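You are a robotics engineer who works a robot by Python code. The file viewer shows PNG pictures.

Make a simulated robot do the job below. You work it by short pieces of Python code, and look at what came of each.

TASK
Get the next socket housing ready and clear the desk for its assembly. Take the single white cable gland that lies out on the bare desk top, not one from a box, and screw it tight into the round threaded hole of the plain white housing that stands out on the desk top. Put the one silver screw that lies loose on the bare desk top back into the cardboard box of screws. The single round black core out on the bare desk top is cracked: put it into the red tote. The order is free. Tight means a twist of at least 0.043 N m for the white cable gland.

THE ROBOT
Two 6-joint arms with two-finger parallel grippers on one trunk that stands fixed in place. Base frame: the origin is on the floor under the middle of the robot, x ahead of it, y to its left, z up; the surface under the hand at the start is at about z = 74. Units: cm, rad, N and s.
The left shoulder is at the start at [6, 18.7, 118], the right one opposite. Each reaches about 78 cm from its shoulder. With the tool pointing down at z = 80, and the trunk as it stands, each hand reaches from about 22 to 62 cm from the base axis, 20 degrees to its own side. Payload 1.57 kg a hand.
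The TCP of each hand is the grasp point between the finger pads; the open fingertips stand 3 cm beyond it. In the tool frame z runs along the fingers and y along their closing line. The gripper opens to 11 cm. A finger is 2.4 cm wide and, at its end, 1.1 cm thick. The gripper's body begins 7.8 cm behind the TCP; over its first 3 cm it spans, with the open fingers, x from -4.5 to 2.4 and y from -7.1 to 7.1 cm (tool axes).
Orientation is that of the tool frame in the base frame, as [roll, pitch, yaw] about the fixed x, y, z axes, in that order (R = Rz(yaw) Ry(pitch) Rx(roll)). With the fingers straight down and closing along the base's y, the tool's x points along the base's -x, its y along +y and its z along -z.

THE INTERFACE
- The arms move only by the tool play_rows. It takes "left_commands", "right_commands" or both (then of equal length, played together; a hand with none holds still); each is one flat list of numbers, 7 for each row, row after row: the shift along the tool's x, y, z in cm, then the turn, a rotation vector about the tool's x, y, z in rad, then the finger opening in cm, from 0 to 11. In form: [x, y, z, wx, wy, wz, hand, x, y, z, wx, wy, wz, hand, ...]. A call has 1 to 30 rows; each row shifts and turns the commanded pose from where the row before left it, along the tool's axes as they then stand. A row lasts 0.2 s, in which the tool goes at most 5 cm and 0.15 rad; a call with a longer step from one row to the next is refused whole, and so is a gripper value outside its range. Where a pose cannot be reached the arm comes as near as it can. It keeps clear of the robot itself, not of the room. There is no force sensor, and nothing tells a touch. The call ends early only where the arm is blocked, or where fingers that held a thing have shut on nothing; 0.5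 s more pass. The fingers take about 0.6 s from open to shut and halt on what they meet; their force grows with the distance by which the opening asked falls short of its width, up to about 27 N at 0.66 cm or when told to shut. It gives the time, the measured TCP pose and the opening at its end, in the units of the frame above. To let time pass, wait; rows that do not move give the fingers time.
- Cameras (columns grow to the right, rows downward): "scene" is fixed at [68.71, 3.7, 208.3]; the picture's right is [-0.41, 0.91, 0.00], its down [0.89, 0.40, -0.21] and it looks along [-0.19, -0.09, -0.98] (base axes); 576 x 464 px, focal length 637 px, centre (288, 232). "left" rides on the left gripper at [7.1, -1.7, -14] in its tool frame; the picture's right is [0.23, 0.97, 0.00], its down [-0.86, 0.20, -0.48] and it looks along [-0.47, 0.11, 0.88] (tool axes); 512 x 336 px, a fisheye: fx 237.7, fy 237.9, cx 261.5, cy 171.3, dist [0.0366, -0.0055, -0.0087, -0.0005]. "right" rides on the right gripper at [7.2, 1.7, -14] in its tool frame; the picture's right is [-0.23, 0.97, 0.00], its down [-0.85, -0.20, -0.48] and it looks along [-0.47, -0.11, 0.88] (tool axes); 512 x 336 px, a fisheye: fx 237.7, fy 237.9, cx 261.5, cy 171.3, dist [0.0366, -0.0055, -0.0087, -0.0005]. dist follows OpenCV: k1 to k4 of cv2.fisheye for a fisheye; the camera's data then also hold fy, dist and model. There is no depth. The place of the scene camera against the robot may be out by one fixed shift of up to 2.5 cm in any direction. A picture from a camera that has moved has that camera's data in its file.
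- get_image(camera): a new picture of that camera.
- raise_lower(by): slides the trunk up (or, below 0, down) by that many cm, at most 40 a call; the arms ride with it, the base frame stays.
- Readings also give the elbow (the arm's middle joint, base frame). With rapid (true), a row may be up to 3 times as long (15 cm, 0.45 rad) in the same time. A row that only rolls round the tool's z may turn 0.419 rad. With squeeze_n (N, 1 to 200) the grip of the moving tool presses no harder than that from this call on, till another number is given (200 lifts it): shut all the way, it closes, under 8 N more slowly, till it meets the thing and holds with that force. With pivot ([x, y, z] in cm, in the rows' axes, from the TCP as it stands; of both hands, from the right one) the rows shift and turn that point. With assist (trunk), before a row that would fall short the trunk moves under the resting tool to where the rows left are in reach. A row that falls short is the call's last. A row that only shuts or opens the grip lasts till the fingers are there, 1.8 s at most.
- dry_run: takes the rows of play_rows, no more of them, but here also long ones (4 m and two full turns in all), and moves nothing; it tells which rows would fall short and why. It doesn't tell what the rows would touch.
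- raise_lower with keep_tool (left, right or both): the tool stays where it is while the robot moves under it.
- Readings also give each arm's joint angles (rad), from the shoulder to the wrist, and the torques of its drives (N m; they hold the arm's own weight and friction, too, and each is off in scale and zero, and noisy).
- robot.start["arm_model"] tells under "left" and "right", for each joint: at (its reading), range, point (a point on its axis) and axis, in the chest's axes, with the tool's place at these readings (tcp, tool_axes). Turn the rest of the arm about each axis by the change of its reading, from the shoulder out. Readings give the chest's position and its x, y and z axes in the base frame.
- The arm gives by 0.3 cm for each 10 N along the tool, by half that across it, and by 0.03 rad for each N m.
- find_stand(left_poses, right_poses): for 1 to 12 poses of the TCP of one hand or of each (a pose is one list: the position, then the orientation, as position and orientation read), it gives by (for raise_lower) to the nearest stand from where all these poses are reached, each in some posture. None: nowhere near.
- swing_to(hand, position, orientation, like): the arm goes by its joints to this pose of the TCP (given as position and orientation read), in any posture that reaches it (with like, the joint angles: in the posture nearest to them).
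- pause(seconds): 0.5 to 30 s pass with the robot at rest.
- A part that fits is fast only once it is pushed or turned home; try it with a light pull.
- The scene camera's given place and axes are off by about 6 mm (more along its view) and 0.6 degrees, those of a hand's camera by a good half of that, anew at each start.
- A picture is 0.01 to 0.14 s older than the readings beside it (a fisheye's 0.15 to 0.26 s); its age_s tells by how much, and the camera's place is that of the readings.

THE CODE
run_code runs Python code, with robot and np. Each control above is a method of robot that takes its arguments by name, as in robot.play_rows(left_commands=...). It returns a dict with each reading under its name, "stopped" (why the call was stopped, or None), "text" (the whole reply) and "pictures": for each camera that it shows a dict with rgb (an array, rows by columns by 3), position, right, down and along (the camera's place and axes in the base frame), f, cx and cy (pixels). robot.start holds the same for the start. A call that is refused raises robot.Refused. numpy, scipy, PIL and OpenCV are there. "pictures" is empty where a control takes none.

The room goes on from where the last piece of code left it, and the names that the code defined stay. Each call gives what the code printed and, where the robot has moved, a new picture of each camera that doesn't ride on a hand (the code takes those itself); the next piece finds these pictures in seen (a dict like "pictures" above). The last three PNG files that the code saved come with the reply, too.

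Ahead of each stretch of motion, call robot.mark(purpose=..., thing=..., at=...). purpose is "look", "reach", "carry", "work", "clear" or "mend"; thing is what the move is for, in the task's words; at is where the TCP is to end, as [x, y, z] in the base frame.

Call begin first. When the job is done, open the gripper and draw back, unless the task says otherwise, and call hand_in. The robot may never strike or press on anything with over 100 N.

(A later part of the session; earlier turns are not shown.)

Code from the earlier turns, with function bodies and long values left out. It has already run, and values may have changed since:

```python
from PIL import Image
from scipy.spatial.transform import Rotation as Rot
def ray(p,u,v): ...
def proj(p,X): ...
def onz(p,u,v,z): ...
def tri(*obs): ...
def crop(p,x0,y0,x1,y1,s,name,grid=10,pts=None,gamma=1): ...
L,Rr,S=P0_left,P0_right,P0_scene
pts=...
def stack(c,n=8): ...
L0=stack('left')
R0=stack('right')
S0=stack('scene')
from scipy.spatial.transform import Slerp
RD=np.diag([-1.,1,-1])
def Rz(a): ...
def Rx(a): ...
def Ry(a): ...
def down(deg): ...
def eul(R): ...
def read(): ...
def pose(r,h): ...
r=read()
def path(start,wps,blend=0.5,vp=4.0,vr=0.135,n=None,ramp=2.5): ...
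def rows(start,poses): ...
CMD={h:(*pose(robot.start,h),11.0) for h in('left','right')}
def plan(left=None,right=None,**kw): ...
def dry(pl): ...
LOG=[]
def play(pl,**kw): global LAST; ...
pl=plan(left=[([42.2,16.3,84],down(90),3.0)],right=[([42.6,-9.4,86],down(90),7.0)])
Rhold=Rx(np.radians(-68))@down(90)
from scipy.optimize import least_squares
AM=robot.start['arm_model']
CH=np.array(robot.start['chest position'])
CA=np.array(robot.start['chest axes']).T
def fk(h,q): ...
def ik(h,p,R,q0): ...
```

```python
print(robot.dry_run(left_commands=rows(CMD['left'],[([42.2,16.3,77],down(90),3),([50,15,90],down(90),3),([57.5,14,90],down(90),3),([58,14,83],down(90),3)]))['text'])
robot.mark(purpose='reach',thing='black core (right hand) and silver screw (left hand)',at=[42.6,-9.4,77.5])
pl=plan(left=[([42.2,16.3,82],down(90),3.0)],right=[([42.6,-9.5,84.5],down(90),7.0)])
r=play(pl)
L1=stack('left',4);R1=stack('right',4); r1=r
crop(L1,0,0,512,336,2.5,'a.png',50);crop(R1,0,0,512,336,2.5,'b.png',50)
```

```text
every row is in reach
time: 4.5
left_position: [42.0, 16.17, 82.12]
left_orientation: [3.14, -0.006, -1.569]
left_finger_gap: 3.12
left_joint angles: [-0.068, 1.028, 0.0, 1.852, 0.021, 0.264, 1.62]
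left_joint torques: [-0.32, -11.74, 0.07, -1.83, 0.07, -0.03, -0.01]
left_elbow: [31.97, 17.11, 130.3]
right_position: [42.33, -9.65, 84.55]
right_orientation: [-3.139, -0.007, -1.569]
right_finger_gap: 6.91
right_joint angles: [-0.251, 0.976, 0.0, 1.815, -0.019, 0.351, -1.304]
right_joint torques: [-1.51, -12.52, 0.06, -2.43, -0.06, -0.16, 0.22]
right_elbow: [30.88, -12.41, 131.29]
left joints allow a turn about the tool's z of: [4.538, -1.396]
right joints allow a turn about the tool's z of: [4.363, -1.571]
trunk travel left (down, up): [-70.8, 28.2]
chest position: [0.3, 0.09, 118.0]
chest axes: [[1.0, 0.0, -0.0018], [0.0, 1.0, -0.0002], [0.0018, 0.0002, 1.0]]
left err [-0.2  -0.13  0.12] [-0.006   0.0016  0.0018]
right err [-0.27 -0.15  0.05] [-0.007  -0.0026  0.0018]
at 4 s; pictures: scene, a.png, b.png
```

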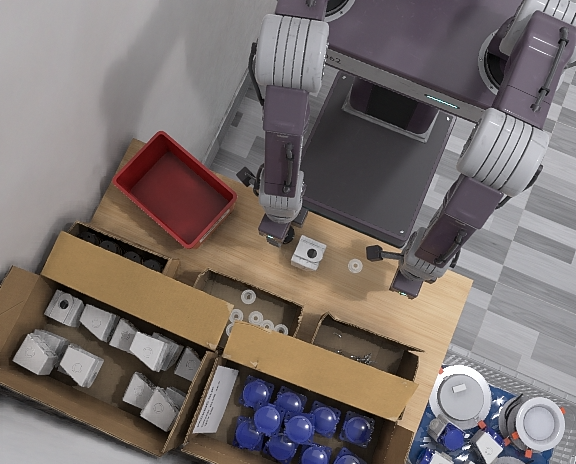

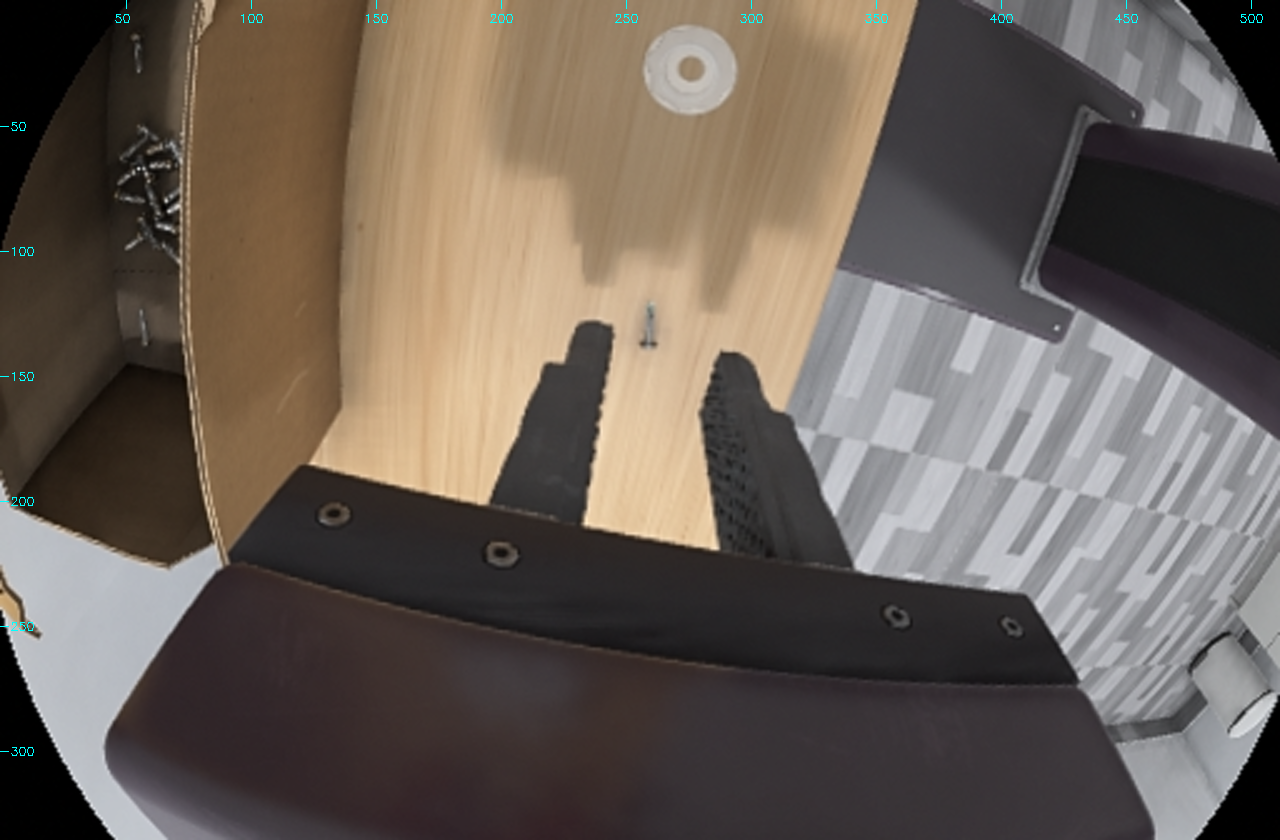

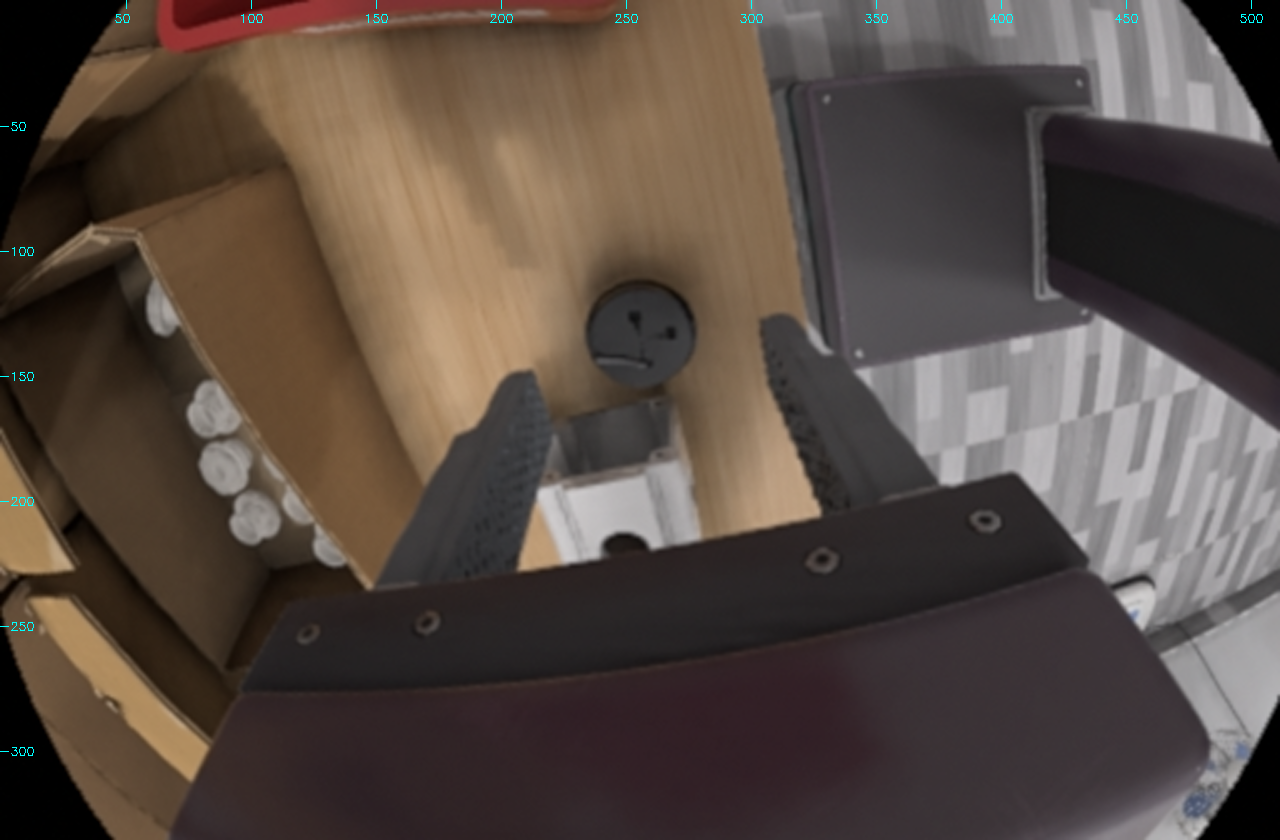

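```python
def tool2w(r,h,X):
    p,R=pose(r,h); return p+np.atleast_2d(X)@R.T
def tips(r,h):
    g=r[h+'_finger_gap']/2
    return tool2w(r,h,[[x,s*y,3] for x in(-1.2,0,1.2) for s in(-1,1) for y in(g,g+1.1)])
crop(L1,215,105,315,175,12,'a.png',10,proj(L1,tips(r1,'left')))
crop(L1,250,3,302,53,18,'b.png',10)
crop(R1,190,105,335,230,8,'c.png',10,proj(R1,tips(r1,'right')),gamma=.75)
```

```text
at 4 s; pictures: a.png, b.png, c.png
```

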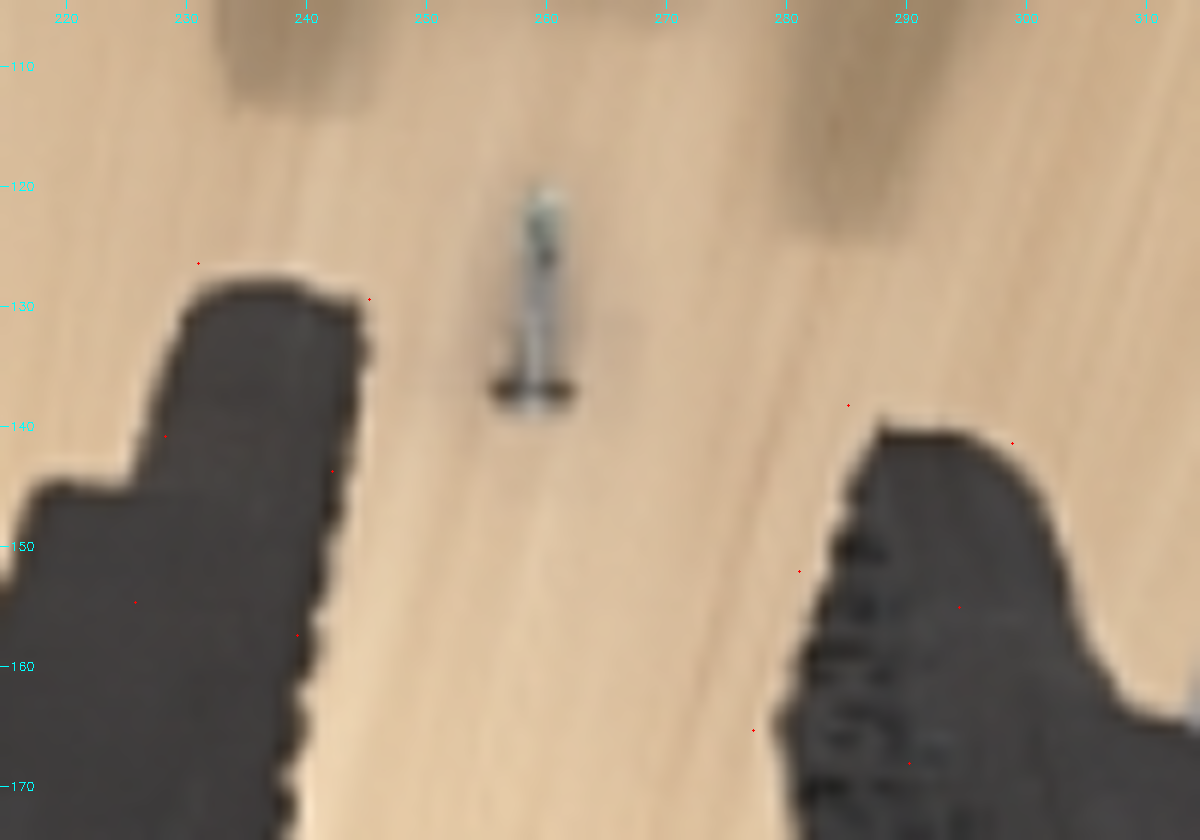

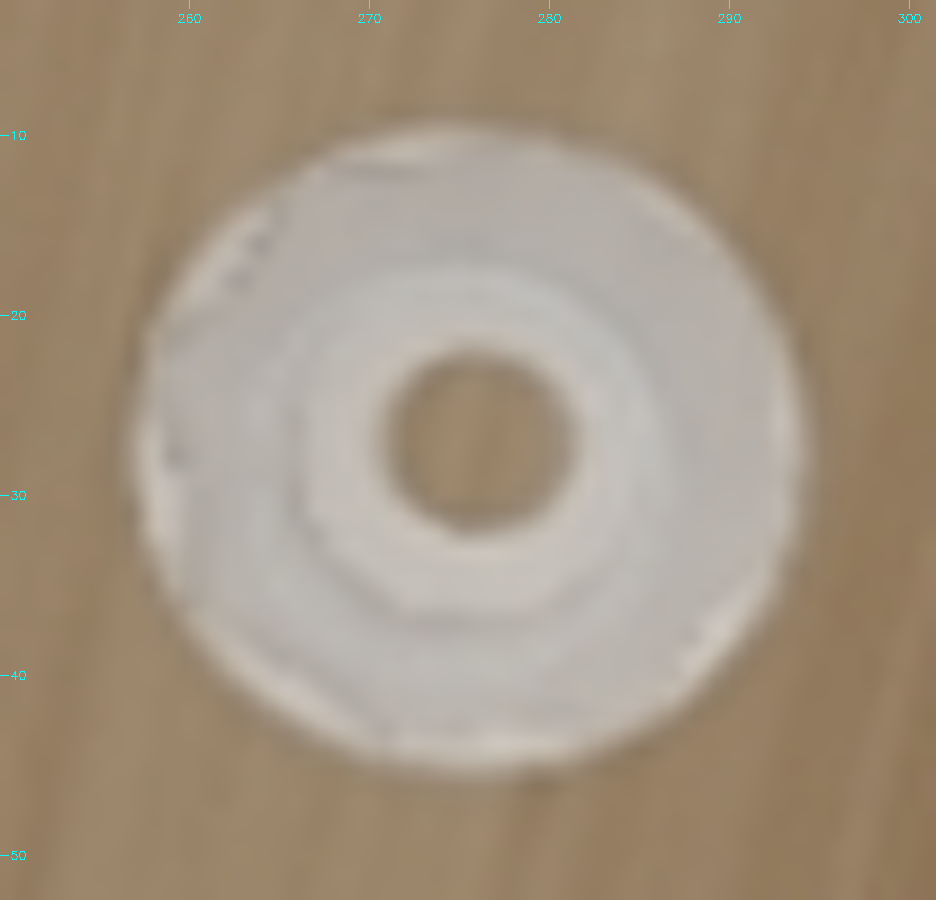

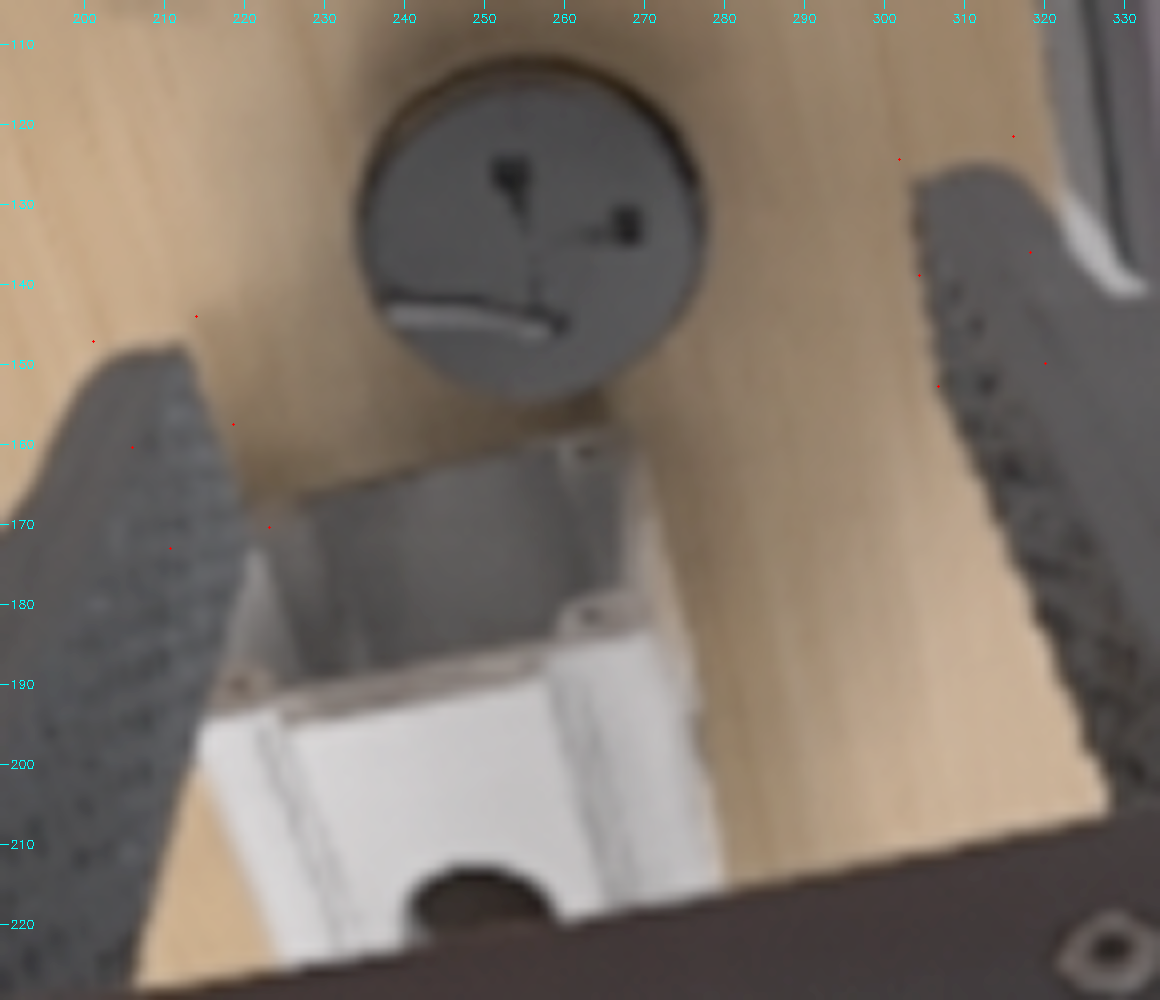

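```python
crop(L1,400,25,470,150,8,'a.png',10)
crop(R1,310,15,450,155,7,'b.png',10)
def enh(p,x0,y0,x1,y1,s,name,lo=None,hi=None):
    g=p['rgb'][y0:y1,x0:x1].astype(float); 
    lo=lo if lo is not None else np.percentile(g,2); hi=hi if hi is not None else np.percentile(g,99.8)
    q=dict(p); q['rgb']=np.clip((p['rgb'].astype(float)-lo)/(hi-lo)*255,0,255).astype(np.uint8)
    crop(q,x0,y0,x1,y1,s,name)
L1=stack('left',12); R1=stack('right',12); S1=stack('scene',8)
enh(L1,250,3,302,53,18,'c.png',150,205)
```

```text
at 4 s; pictures: a.png, b.png, c.png
```

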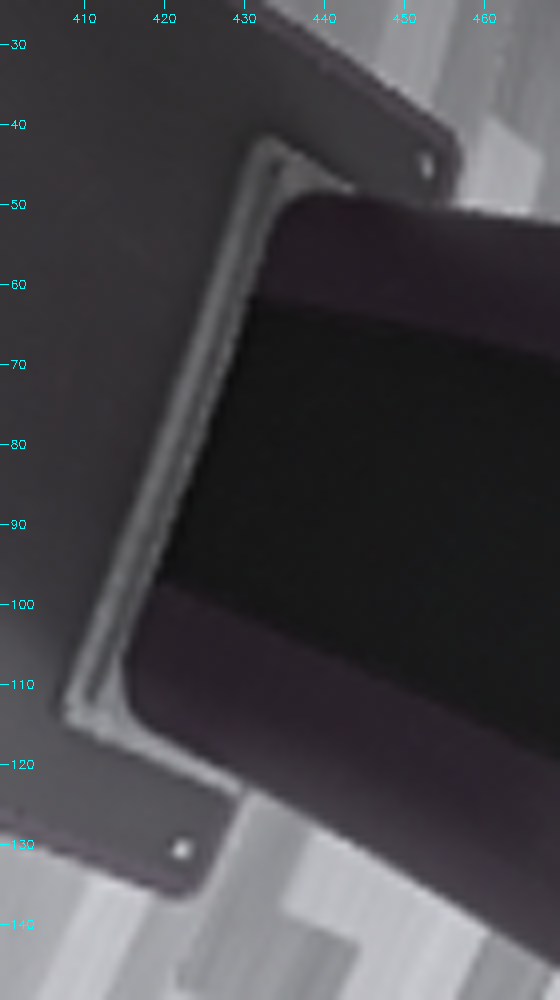

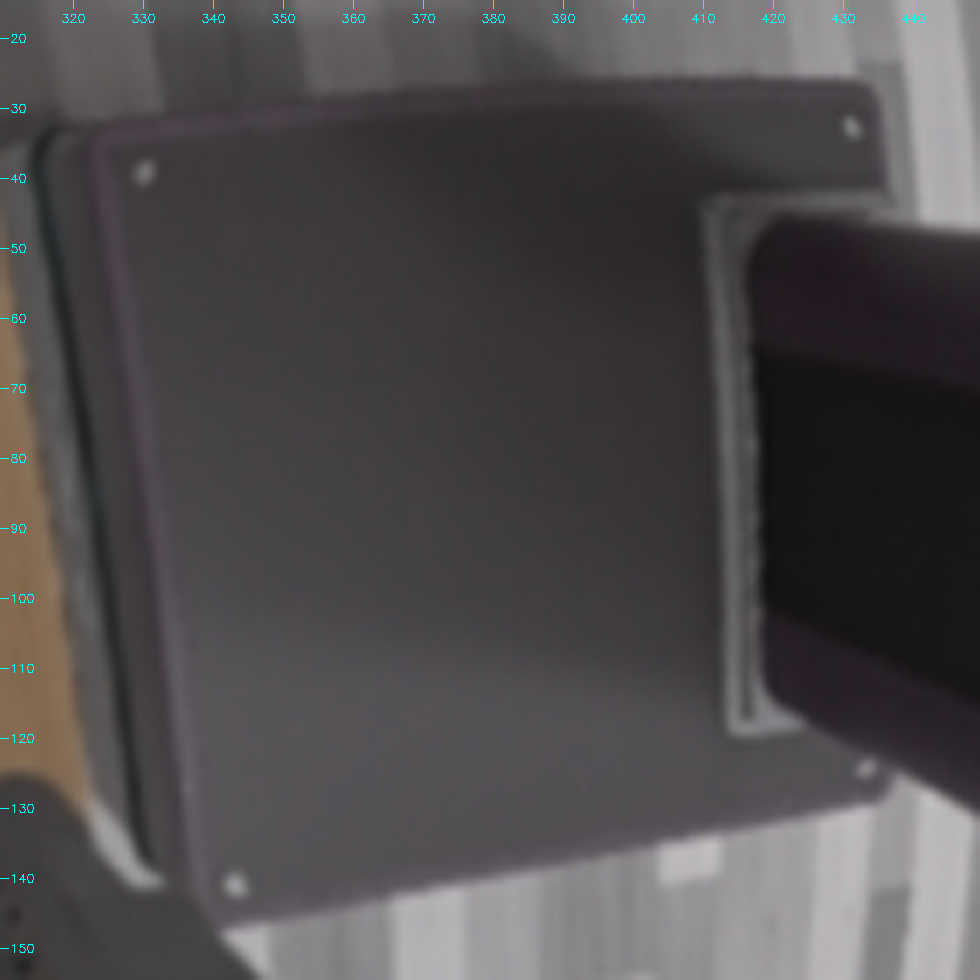

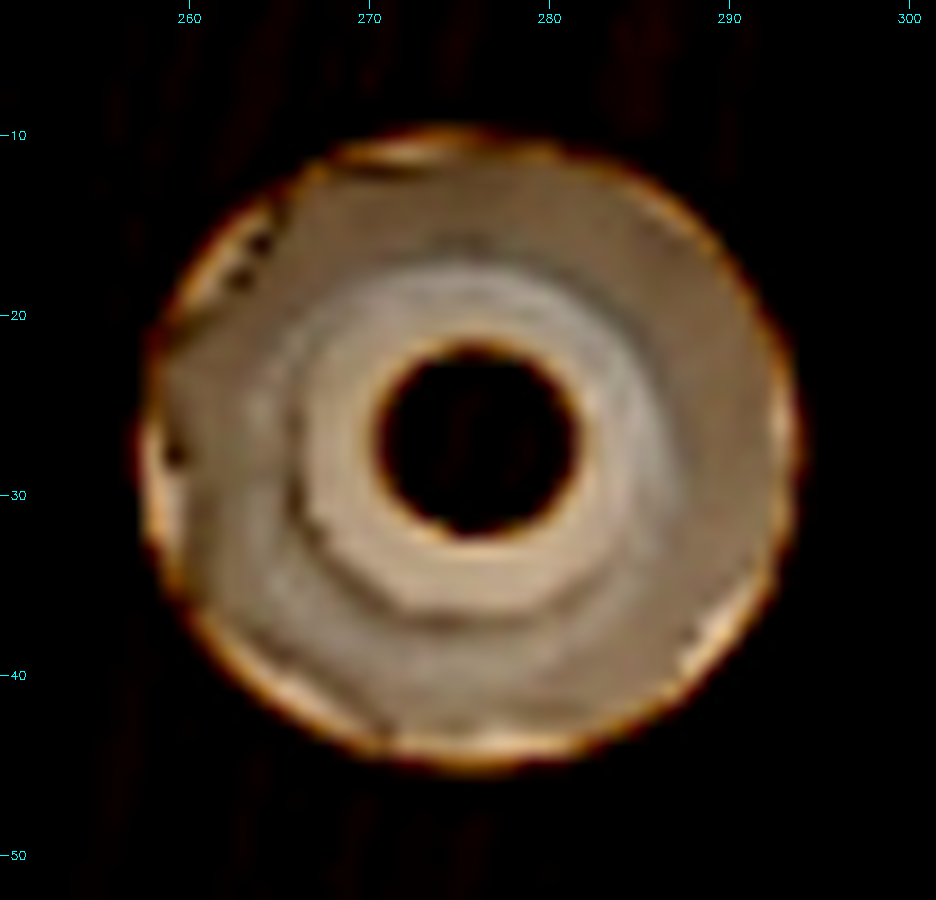

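```python
def blob(p,u,v,w=3,sign=1):
    g=p['rgb'].astype(float).mean(2)*sign
    for _ in range(2):
        ui,vi=int(round(u)),int(round(v)); a=g[vi-w:vi+w+1,ui-w:ui+w+1]; a=np.clip(a-(np.median(a)+.3*(a.max()-np.median(a))),0,None)
        yy,xx=np.mgrid[-w:w+1,-w:w+1]; u=ui+(a*xx).sum()/a.sum(); v=vi+(a*yy).sum()/a.sum()
    return (round(u,2),round(v,2))
VIEWS={'L0':('left',L0),'R0':('right',R0),'S':('scene',S1),'L1':('left',L1),'R1':('right',R1)}
OBS={
'hole':{'L0':blob(L0,169,75.8,6,-1),'R0':blob(R0,347.5,61.4,8,-1),'S':(311.5,252.9)},
'gland':{'L0':(216.4,71.5),'R0':(381.2,45),'S':(354.8,265.3),'L1':(275.7,27.5)},
'shead':{'L0':(262.5,76),'R0':(418.7,38),'S':(400.8,280.7),'L1':(258.9,137.3)},
'stip':{'L0':(255.2,75.3),'R0':(412,38.7),'S':(393.3,279),'L1':(259.9,120.3)},
'core':{'L0':(146.7,60.2),'R0':(300.6,53.8),'S':(283.7,232.2),'R1':(256,135.2)},
'hc1':{'L0':(156.3,60.5),'R0':(324.7,47.3),'S':(301.8,234.3),'R1':(270.7,183.5)},
'hc2':{'L0':(181.5,63.3),'R0':(355.6,43.8),'S':(326.3,245.3)},
'hc3':{'L0':(177.3,90.3),'R0':(359.8,75.8),'S':(316,270)},
'hc4':{'L0':(153.3,86),'R0':(330.3,80.7),'S':(290.6,259.8)},
'bFR':{'S':blob(S1,294.3,186.5),'R1':blob(R1,330.2,39.2)},
'bFL':{'S':blob(S1,400,231),'R1':blob(R1,343.2,140.9),'L0':blob(L0,274.3,12)},
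'bBL':{'S':blob(S1,448,121),'R1':blob(R1,433.3,124.3),'L1':blob(L1,422.2,130.6)},
'bBR':{'S':blob(S1,344,77),'R1':blob(R1,431.2,32.7),'L1':blob(L1,452.9,45.2)},
}
print({k:OBS[k] for k in ('hole','bFR','bFL','bBL','bBR')})
def corr(p,c):
    q=dict(p); M=np.stack([p['right'],p['down'],p['along']],1); q['position']=p['position']+M@c[:3]
    M=M@Rot.from_rotvec(c[3:]).as_matrix(); q['right'],q['down'],q['along']=M.T; return q
CAL={c:np.zeros(6) for c in('left','right','scene')}
EXTRA=[]
def bundle(show=True):
    names=list(OBS); vs=[v for v in VIEWS if VIEWS[v][0]!='scene']
    X0=[tri(*[(VIEWS[v][1],*uv[:2]) for v,uv in OBS[k].items()])[0] for k in names]
    nv=len(vs)
    def f(x,ret=False):
        C=dict(zip(('left','right','scene'),x[:18].reshape(3,6))); D=dict(zip(vs,x[18:18+6*nv].reshape(nv,6))); X=dict(zip(names,x[18+6*nv:].reshape(-1,3)))
        V={v:corr(p,C[c]+D.get(v,0)) for v,(c,p) in VIEWS.items()}
        res={(k,v):(proj(V[v],X[k])[0]-uv[:2]) for k in names for v,uv in OBS[k].items()}
        if ret: return C,V,X,res
        o=[e/(OBS[k][v][2] if len(OBS[k][v])>2 else .35) for (k,v),e in res.items()]
        o+=[C[h]/np.r_[[.22]*3,[.004]*3] for h in('left','right')]+[C['scene']/np.r_[[1.5]*3,[.008]*3]]+[d/np.r_[[.04]*3,[.001]*3] for d in D.values()]
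        o+=[np.atleast_1d(e(C,V,X)) for e in EXTRA]
        return np.concatenate(o)
    s=least_squares(f,np.r_[np.zeros(18+6*nv),np.ravel(X0)],x_scale='jac'); C,V,X,res=f(s.x,True)
    sd=np.sqrt(np.diag(np.linalg.inv(s.jac.T@s.jac)))
    if show:
        print('cost',s.cost)
        for i,c in enumerate(C): print(c,C[c].round(4),sd[6*i:6*i+6].round(3))
        for i,k in enumerate(names): print(k,X[k].round(2),sd[18+6*nv+3*i:][:3].round(2),{v:res[k,v].round(1).tolist() for v in OBS[k]})
    CAL.update(C); return V,X
np.set_printoptions(suppress=True)
V,X=bundle()
```

```text
{'hole': {'L0': (np.float64(169.06), np.float64(76.13)), 'R0': (np.float64(347.49), np.float64(61.56)), 'S': (311.5, 252.9)}, 'bFR': {'S': (np.float64(298.6), np.float64(185.82)), 'R1': (np.float64(330.22), np.float64(39.14))}, 'bFL': {'S': (np.float64(401.47), np.float64(231.54)), 'R1': (np.float64(343.18), np.float64(141.02)), 'L0': (np.float64(274.3), np.float64(11.9))}, 'bBL': {'S': (np.float64(447.52), np.float64(118.31)), 'R1': (np.float64(433.28), np.float64(124.46)), 'L1': (np.float64(422.27), np.float64(130.66))}, 'bBR': {'S': (np.float64(343.72), np.float64(76.92)), 'R1': (np.float64(431.31), np.float64(32.78)), 'L1': (np.float64(453.04), np.float64(45.42))}}
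cost 16.079192885773757
left [-0.1302  0.1364  0.0492 -0.0025  0.0043 -0.0016] [0.093 0.123 0.171 0.002 0.002 0.002]
right [ 0.0443 -0.0159 -0.0097  0.0024  0.0058  0.    ] [0.089 0.123 0.176 0.003 0.003 0.002]
scene [ 0.6617 -1.6094  1.3714 -0.005  -0.0073  0.0106] [0.322 0.317 0.489 0.002 0.002 0.003]
hole [45.09 -2.   80.3 ] [0.07 0.08 0.23] {'L0': [-0.2, -0.2], 'R0': [0.0, -0.0], 'S': [0.1, 0.2]}
gland [43.08  7.06 75.84] [0.07 0.08 0.22] {'L0': [-0.1, -0.0], 'R0': [-0.0, -0.2], 'S': [0.1, -0.1], 'L1': [-0.1, 0.0]}
shead [42.08 17.14 74.67] [0.08 0.1  0.25] {'L0': [-0.1, 0.1], 'R0': [0.0, -0.3], 'S': [0.0, 0.0], 'L1': [-0.1, -0.0]}
stip [42.33 15.58 74.28] [0.07 0.09 0.25] {'L0': [0.1, 0.1], 'R0': [-0.0, 0.3], 'S': [-0.2, 0.1], 'L1': [0.2, 0.1]}
core [42.75 -9.2  76.8 ] [0.06 0.07 0.24] {'L0': [-0.1, -0.4], 'R0': [-0.2, 0.3], 'S': [0.2, 0.1], 'R1': [0.0, 0.1]}
hc1 [42.22 -5.42 79.91] [0.06 0.07 0.21] {'L0': [0.1, -0.3], 'R0': [0.2, 0.2], 'S': [-0.1, -0.2], 'R1': [-0.0, -0.0]}
hc2 [42.25  0.14 79.66] [0.07 0.08 0.23] {'L0': [-0.1, 0.4], 'R0': [-0.2, -0.1], 'S': [0.4, -0.1]}
hc3 [47.89  0.12 79.89] [0.07 0.08 0.23] {'L0': [-0.0, -0.2], 'R0': [0.2, -0.1], 'S': [-0.3, 0.2]}
hc4 [47.93 -5.42 79.89] [0.07 0.08 0.24] {'L0': [0.2, 0.5], 'R0': [-0.0, -0.2], 'S': [-0.1, -0.3]}
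bFR [ 15.29 -17.25  12.2 ] [0.69 0.23 2.32] {'S': [-0.0, 0.3], 'R1': [0.3, -0.1]}
bFL [19.08 17.1  24.11] [0.24 0.18 0.61] {'S': [-0.2, -0.2], 'R1': [-0.1, 0.0], 'L0': [0.3, 0.2]}
bBL [-18.93  17.07  24.65] [0.44 0.2  0.58] {'S': [0.0, 0.1], 'R1': [0.0, -0.1], 'L1': [0.1, 0.0]}
bBR [-18.84 -16.96  25.01] [0.44 0.21 0.61] {'S': [0.1, -0.1], 'R1': [0.0, 0.1], 'L1': [-0.1, -0.2]}
at 4 s; pictures: none, as the robot has not moved
```

```python
OBS['bFR']['S']=blob(S0,294.3,186.5); OBS['bFL']['S']=blob(S0,400,231,2); print(OBS['bFR'],OBS['bFL'],blob(S0,447.5,118.3,2))
def e_base(C,V,X):
    a,b,c,d=[X[k] for k in('bFR','bFL','bBL','bBR')]
    return np.r_[a*[1,-1,1]-b,c*[-1,1,1]-b,d*[-1,-1,1]-b]/.1
EXTRA[:]=[e_base]
V,X=bundle()
def two(p,c1,c2,name,w=20,s=14,pts=None):
    crop(p,c1[0]-w,c1[1]-w,c1[0]+w,c1[1]+w,s,'t1.jpg',10,pts);crop(p,c2[0]-w,c2[1]-w,c2[0]+w,c2[1]+w,s,'t2.jpg',10,pts)
    Image.fromarray(np.hstack([np.array(Image.open('t1.jpg')),np.array(Image.open('t2.jpg'))])).save(name)
two(L0,(190,125),(338,160),'a.png',pts=proj(V['L0'],tips(robot.start,'left')))
two(R0,(186,160),(334,128),'b.png',pts=proj(V['R0'],tips(robot.start,'right')))
```

```text
{'S': (np.float64(294.51), np.float64(186.55)), 'R1': (np.float64(330.22), np.float64(39.14))} {'S': (np.float64(400.0), np.float64(231.15)), 'R1': (np.float64(343.18), np.float64(141.02)), 'L0': (np.float64(274.3), np.float64(11.9))} (np.float64(447.56), np.float64(118.21))
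cost 17.149255853719886
left [-0.0927  0.1224  0.0263 -0.003   0.0039 -0.0023] [0.082 0.108 0.168 0.002 0.002 0.002]
right [ 0.0185 -0.0676 -0.0202  0.0001  0.0071 -0.002 ] [0.086 0.117 0.171 0.002 0.002 0.002]
scene [ 0.3065 -1.6177  1.253  -0.005  -0.0048  0.0088] [0.24  0.275 0.421 0.002 0.002 0.002]
hole [45.09 -2.01 80.31] [0.06 0.07 0.22] {'L0': [-0.2, -0.2], 'R0': [-0.0, 0.0], 'S': [0.1, 0.2]}
gland [43.06  7.06 75.84] [0.06 0.07 0.22] {'L0': [-0.1, -0.1], 'R0': [-0.0, -0.2], 'S': [0.0, -0.2], 'L1': [-0.2, 0.0]}
shead [42.05 17.15 74.65] [0.06 0.08 0.24] {'L0': [-0.0, 0.0], 'R0': [0.1, -0.3], 'S': [-0.1, 0.1], 'L1': [-0.1, -0.0]}
stip [42.3  15.58 74.27] [0.06 0.08 0.25] {'L0': [0.2, 0.0], 'R0': [0.0, 0.3], 'S': [-0.3, 0.1], 'L1': [0.2, 0.1]}
core [42.76 -9.21 76.84] [0.06 0.06 0.23] {'L0': [-0.1, -0.3], 'R0': [-0.1, 0.2], 'S': [0.2, 0.1], 'R1': [0.0, 0.0]}
hc1 [42.22 -5.44 79.93] [0.06 0.07 0.2 ] {'L0': [0.1, -0.2], 'R0': [0.2, 0.2], 'S': [-0.1, -0.2], 'R1': [-0.0, -0.0]}
hc2 [42.25  0.13 79.66] [0.06 0.07 0.23] {'L0': [-0.1, 0.4], 'R0': [-0.2, -0.1], 'S': [0.4, -0.1]}
hc3 [47.89  0.11 79.9 ] [0.07 0.07 0.22] {'L0': [0.0, -0.2], 'R0': [0.2, -0.1], 'S': [-0.2, 0.1]}
hc4 [47.93 -5.43 79.91] [0.07 0.07 0.23] {'L0': [0.2, 0.5], 'R0': [-0.1, -0.2], 'S': [-0.1, -0.3]}
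bFR [ 19.1  -16.97  24.53] [0.08 0.08 0.31] {'S': [-0.2, -0.1], 'R1': [-0.0, 0.3]}
bFL [19.13 16.96 24.53] [0.06 0.06 0.29] {'S': [0.5, 0.1], 'R1': [0.0, -0.1], 'L0': [0.2, 0.1]}
bBL [-19.12  17.08  24.53] [0.09 0.08 0.3 ] {'S': [-0.3, 0.1], 'R1': [0.1, -0.2], 'L1': [0.3, 0.0]}
bBR [-19.14 -16.99  24.55] [0.09 0.08 0.29] {'S': [0.0, -0.1], 'R1': [0.1, 0.1], 'L1': [-0.3, -0.0]}
at 4 s; pictures: a.png, b.png
```

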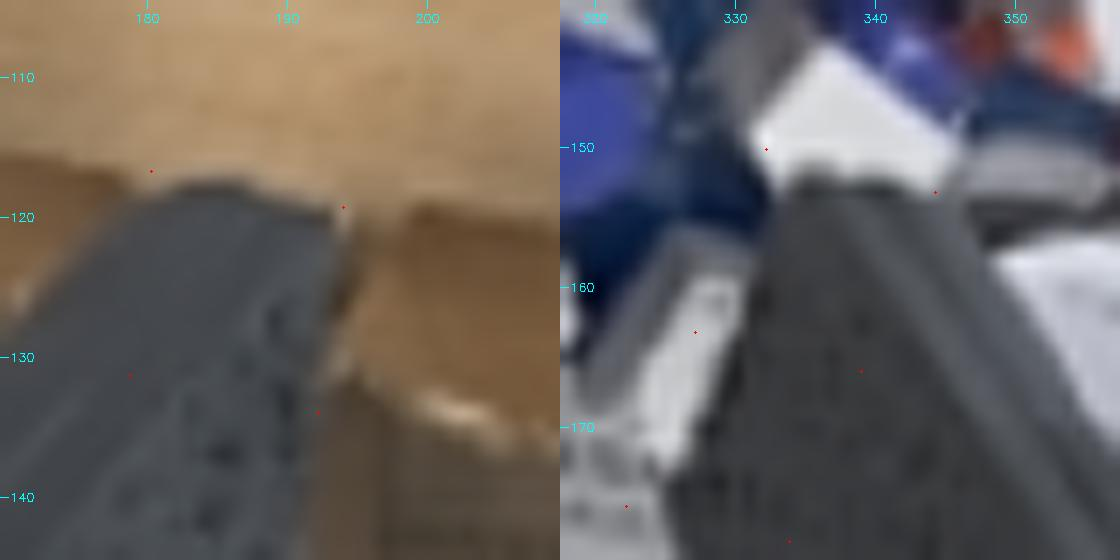

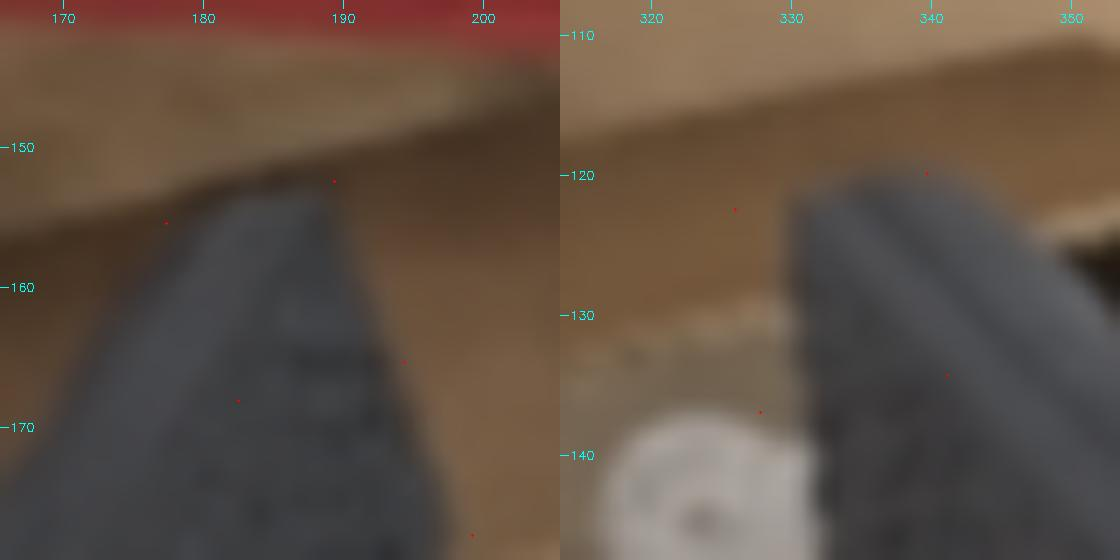

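```python
pl=plan(left=[([42.3,16.8,77.2],down(99),2.4)],right=[([43.0,-9.1,77.7],down(90),7.0)],vp=2.5,ramp=2)
r=play(pl); r2=r
L2=stack('left',6);R2=stack('right',6)
crop(L2,200,70,330,190,8,'a.png',10,proj(corr(L2,CAL['left']),np.vstack([tips(r,'left'),X['shead'],X['stip']])));crop(R2,130,40,400,250,4,'b.png',20)
```

```text
time: 5.8
left_position: [42.05, 16.7, 77.32]
left_orientation: [-3.137, -0.002, -1.416]
left_finger_gap: 2.5
left_joint angles: [-0.058, 1.185, 0.0, 1.763, 0.0, 0.188, 1.784]
left_joint torques: [-0.58, -11.97, -0.19, -1.78, 0.02, -0.09, 0.01]
left_elbow: [33.82, 17.22, 125.46]
right_position: [42.88, -9.33, 77.61]
right_orientation: [-3.141, -0.007, -1.569]
right_finger_gap: 6.91
right_joint angles: [-0.255, 1.201, 0.0, 1.669, -0.024, 0.272, -1.293]
right_joint torques: [-1.75, -13.57, 0.11, -1.97, -0.12, -0.22, 0.25]
right_elbow: [33.27, -12.01, 125.72]
left joints allow a turn about the tool's z of: [4.712, -1.222]
right joints allow a turn about the tool's z of: [4.363, -1.745]
trunk travel left (down, up): [-70.8, 28.2]
chest position: [0.31, 0.09, 118.0]
chest axes: [[1.0, 0.0, -0.0019], [0.0, 1.0, -0.0002], [0.0019, 0.0002, 1.0]]
left err [-0.25 -0.1   0.12] [-0.0013 -0.0048 -0.0023]
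right err [-0.12 -0.23 -0.09] [-0.007  -0.0006  0.0018]
at 6 s; pictures: scene, a.png, b.png
```

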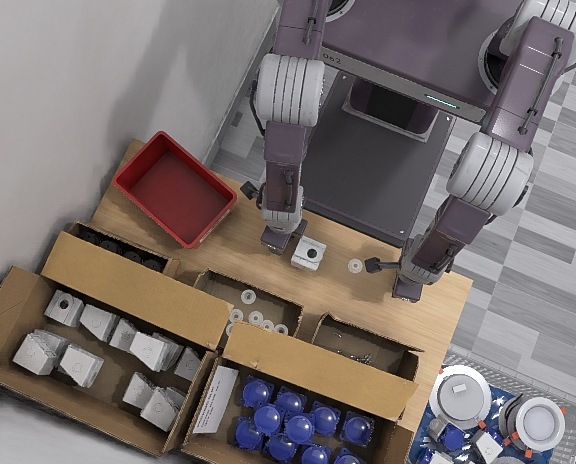

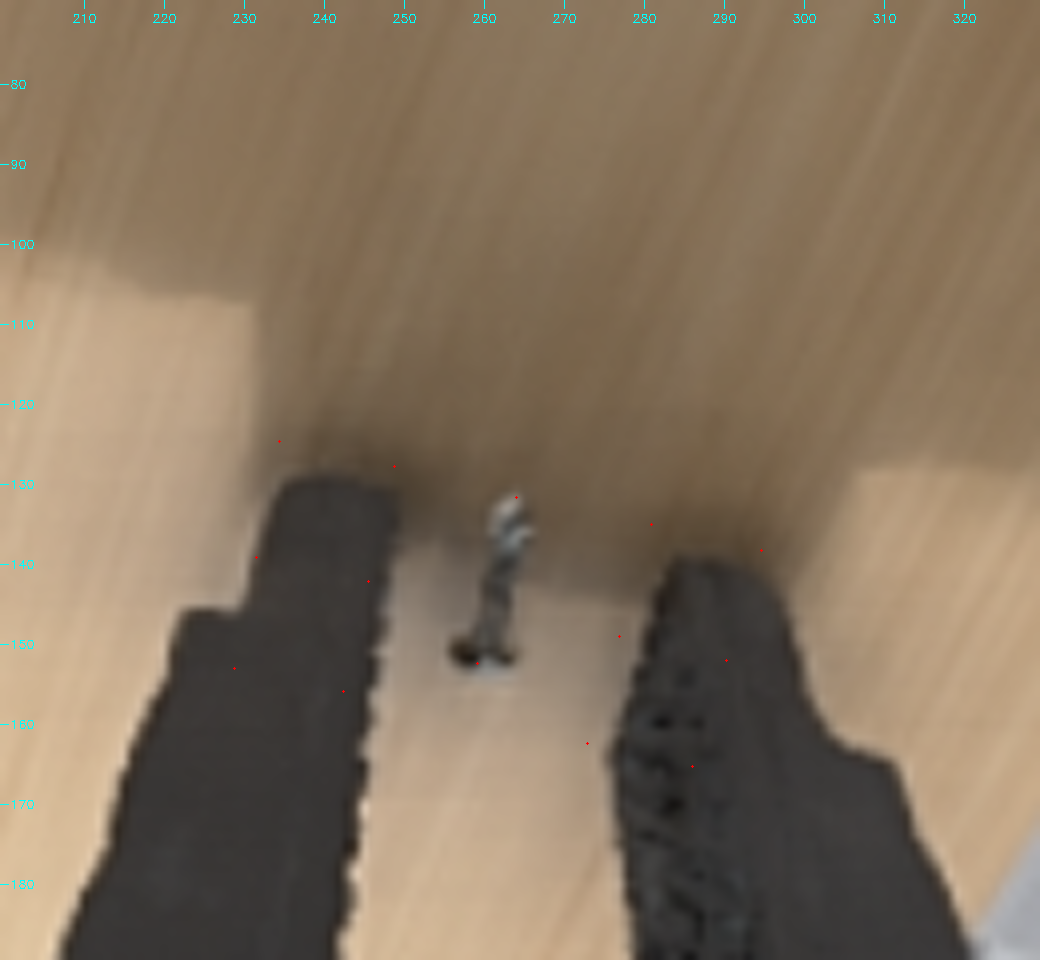

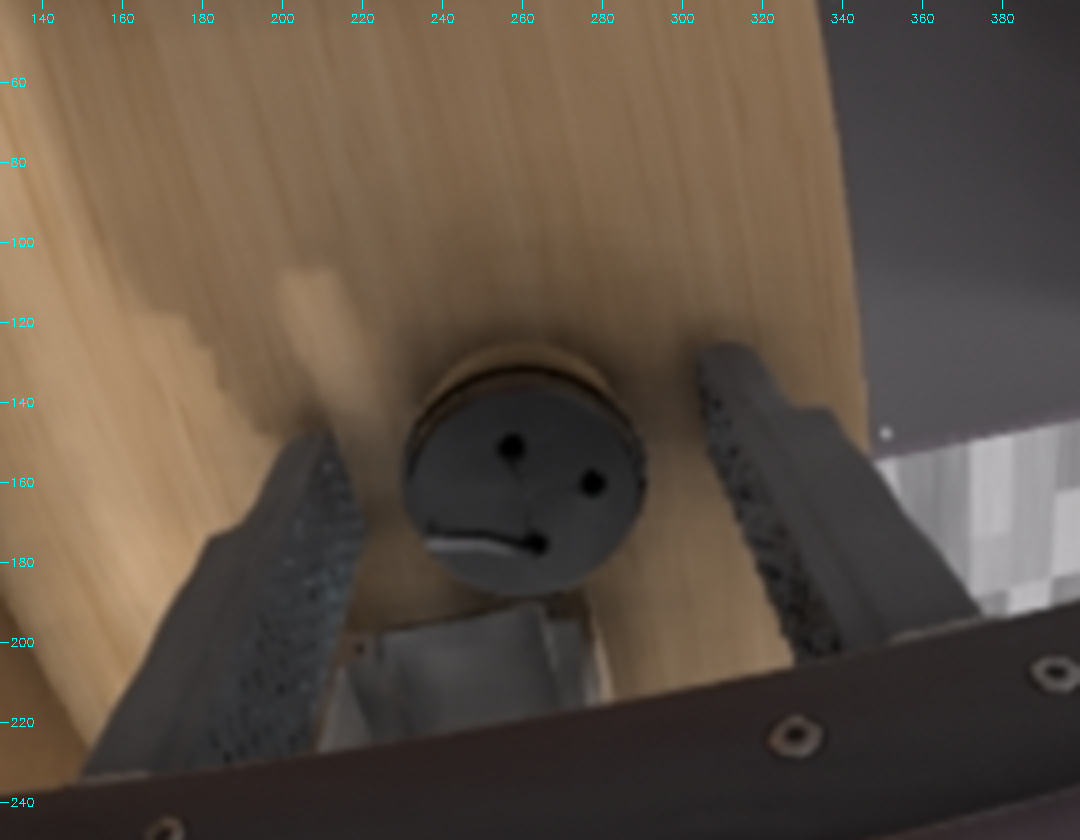

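```python
def hold(h,g,d=(0,0,0)): return (CMD[h][0]+np.array(d),CMD[h][1],g)
pl={'left':[hold('left',2.0,(0,0,-.22)),hold('left',0,(0,0,-.22))],'right':[hold('right',6.0),hold('right',0)]}
r=play(pl,squeeze_n=12)
L3=stack('left',4);R3=stack('right',4); r3=r
crop(L3,200,70,330,190,8,'a.png',10,gamma=.7);crop(R3,130,40,400,250,4,'b.png',20)
```

```text
time: 7.9
left_position: [42.11, 16.71, 77.03]
left_orientation: [3.14, -0.001, -1.414]
left_finger_gap: 0.58
left_joint angles: [-0.058, 1.194, 0.0, 1.747, 0.005, 0.199, 1.778]
left_joint torques: [-0.19, -11.73, 0.02, -1.88, 0.11, -0.02, -0.01]
left_elbow: [33.75, 17.11, 125.62]
right_position: [42.91, -9.33, 77.65]
right_orientation: [3.14, -0.006, -1.57]
right_finger_gap: 4.23
right_joint angles: [-0.253, 1.201, 0.0, 1.663, -0.019, 0.279, -1.3]
right_joint torques: [-1.38, -12.38, 0.13, -2.45, 0.03, -0.28, 0.18]
right_elbow: [32.58, -11.79, 125.29]
left joints allow a turn about the tool's z of: [4.712, -1.222]
right joints allow a turn about the tool's z of: [4.363, -1.745]
trunk travel left (down, up): [-70.8, 28.2]
chest position: [0.29, 0.1, 118.01]
chest axes: [[1.0, 0.0, -0.0017], [0.0, 1.0, -0.0003], [0.0017, 0.0003, 1.0]]
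left err [-0.19 -0.09  0.05] [-0.0012  0.0014 -0.0003]
right err [-0.09 -0.23 -0.05] [-0.006   0.0016  0.0008]
at 8 s; pictures: scene, a.png, b.png
```

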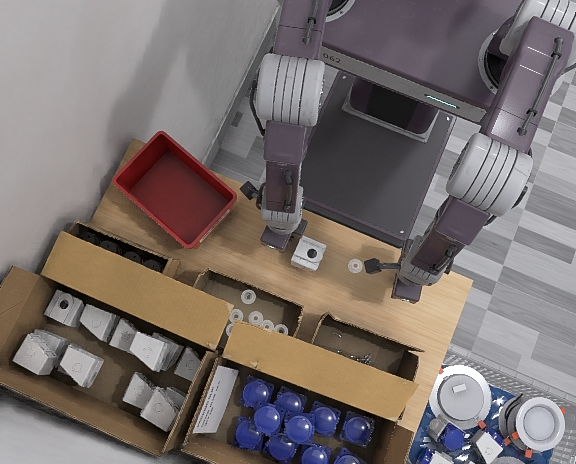

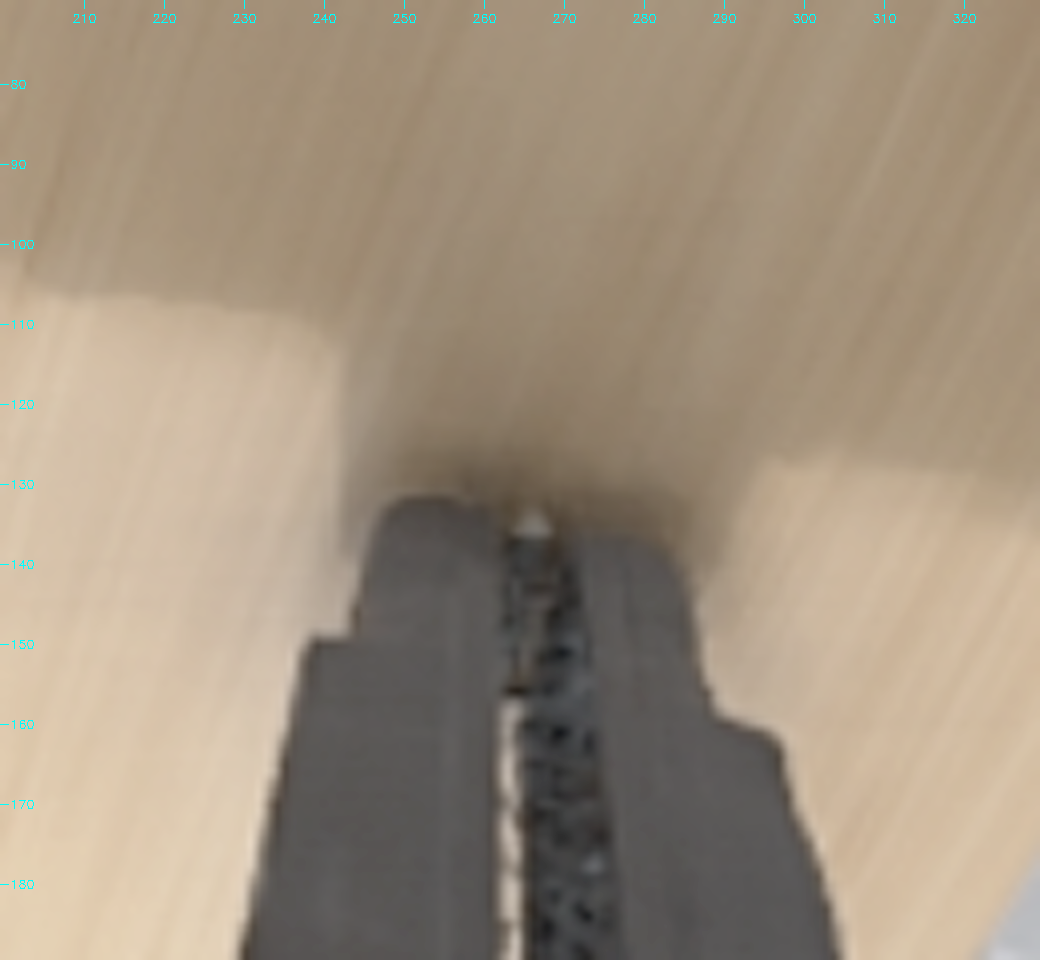

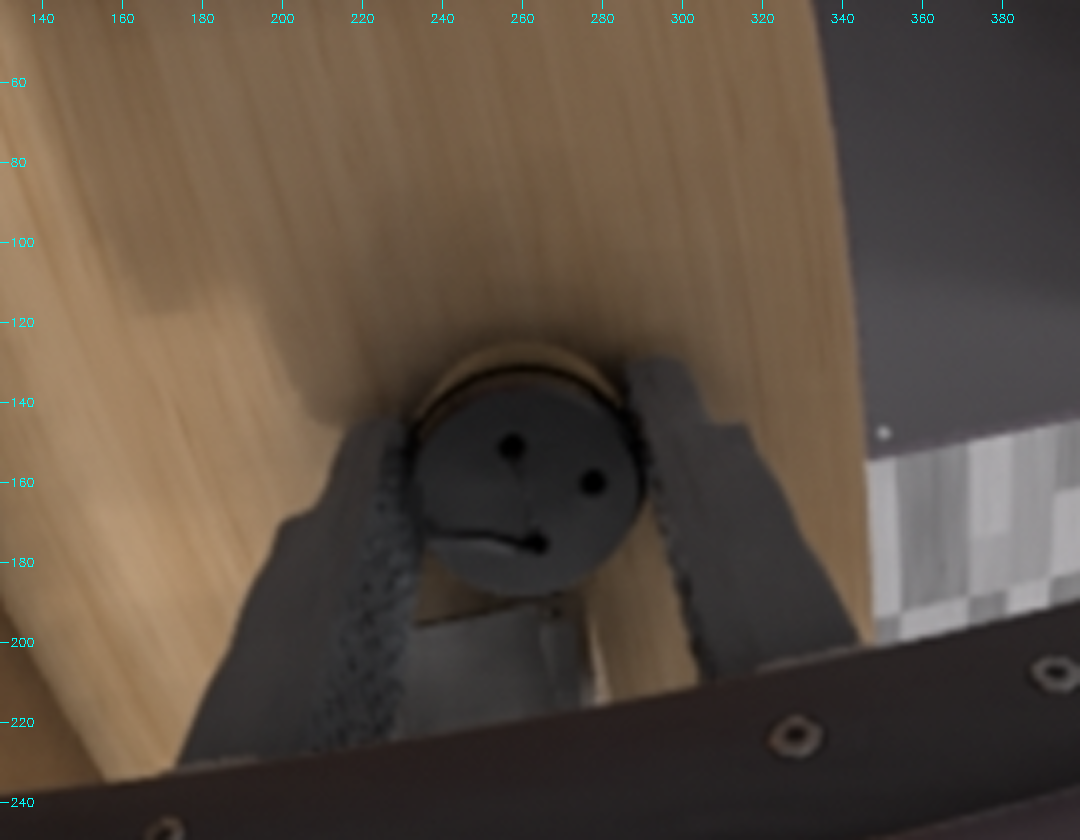

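```python
def line3(obsA,obsB):
    # edge seen in two views, each by two pixels -> points along it
    def plane(p,a,b):
        o,d1=ray(p,*a);_,d2=ray(p,*b);n=np.cross(d1,d2);n/=np.linalg.norm(n);return n,n@o
    n1,c1=plane(*obsA);n2,c2=plane(*obsB)
    return lambda y: np.linalg.solve(np.array([n1,n2,[0,1,0]]),[c1,c2,y]).round(2)
f=line3((V['S'],(335,318),(423,350.5)),(V['L1'],(75,50),(82,190)))
print('front wall top',f(8),f(14),f(22))
f=line3((V['S'],(313,343.5),(417,383)),(V['L0'],(175,173),(280,189)))
print('flap edge',f(5),f(14),f(24))
f=line3((V['S'],(313,343.5),(417,383)),(V['R0'],(405,166),(488.5,140)))
print('flap edge',f(5),f(14),f(24))
f=line3((V['S'],(224,356),(398,420)),(V['L0'],(163,196),(266,214)))
print('flap hinge',f(5),f(14),f(24))
for k,(l,r_,s) in {'a':((78,104.5),(228,142.5),(188,247)),'b':((27.5,76.5),(117,137),(113.5,181)),'c':((39.5,25),(110.5,59.5),(161,131)),'d':((91,46),(231.5,55),(237,198))}.items():
    print(k,tri((V['L0'],*l),(V['R0'],*r_),(V['S'],*s)))
crop(L1,0,0,170,290,4,'a.png',20,gamma=.7)
crop(L0,0,95,70,175,12,'b.png',10,proj(V['L0'],tool2w(robot.start,'right',[[x,y,z] for x in(-1.2,1.2) for y,z in((5.5,3),(6.6,3),(5.5,-7.8),(7.1,-7.8),(7.1,0))])))
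```

```text
front wall top [55.43  8.   83.12] [55.12 14.   83.59] [54.71 22.   84.22]
flap edge [61.93  5.   89.35] [61.44 14.   89.25] [60.9  24.   89.14]
flap edge [61.92  5.   89.06] [61.44 14.   89.04] [60.9  24.   89.02]
flap hinge [69.57  5.   87.62] [68.94 14.   87.99] [68.24 24.   88.39]
a (array([ 54.18, -24.95,  82.19]), [0.17, 0.21, 0.11])
b (array([ 47.85, -44.95,  82.56]), [0.1, 0.26, 0.16])
c (array([ 34.26, -40.76,  82.22]), [0.13, 0.16, 0.03])
d (array([ 40.52, -20.43,  82.75]), [0.58, 0.14, 0.67])
at 8 s; pictures: a.png, b.png
```

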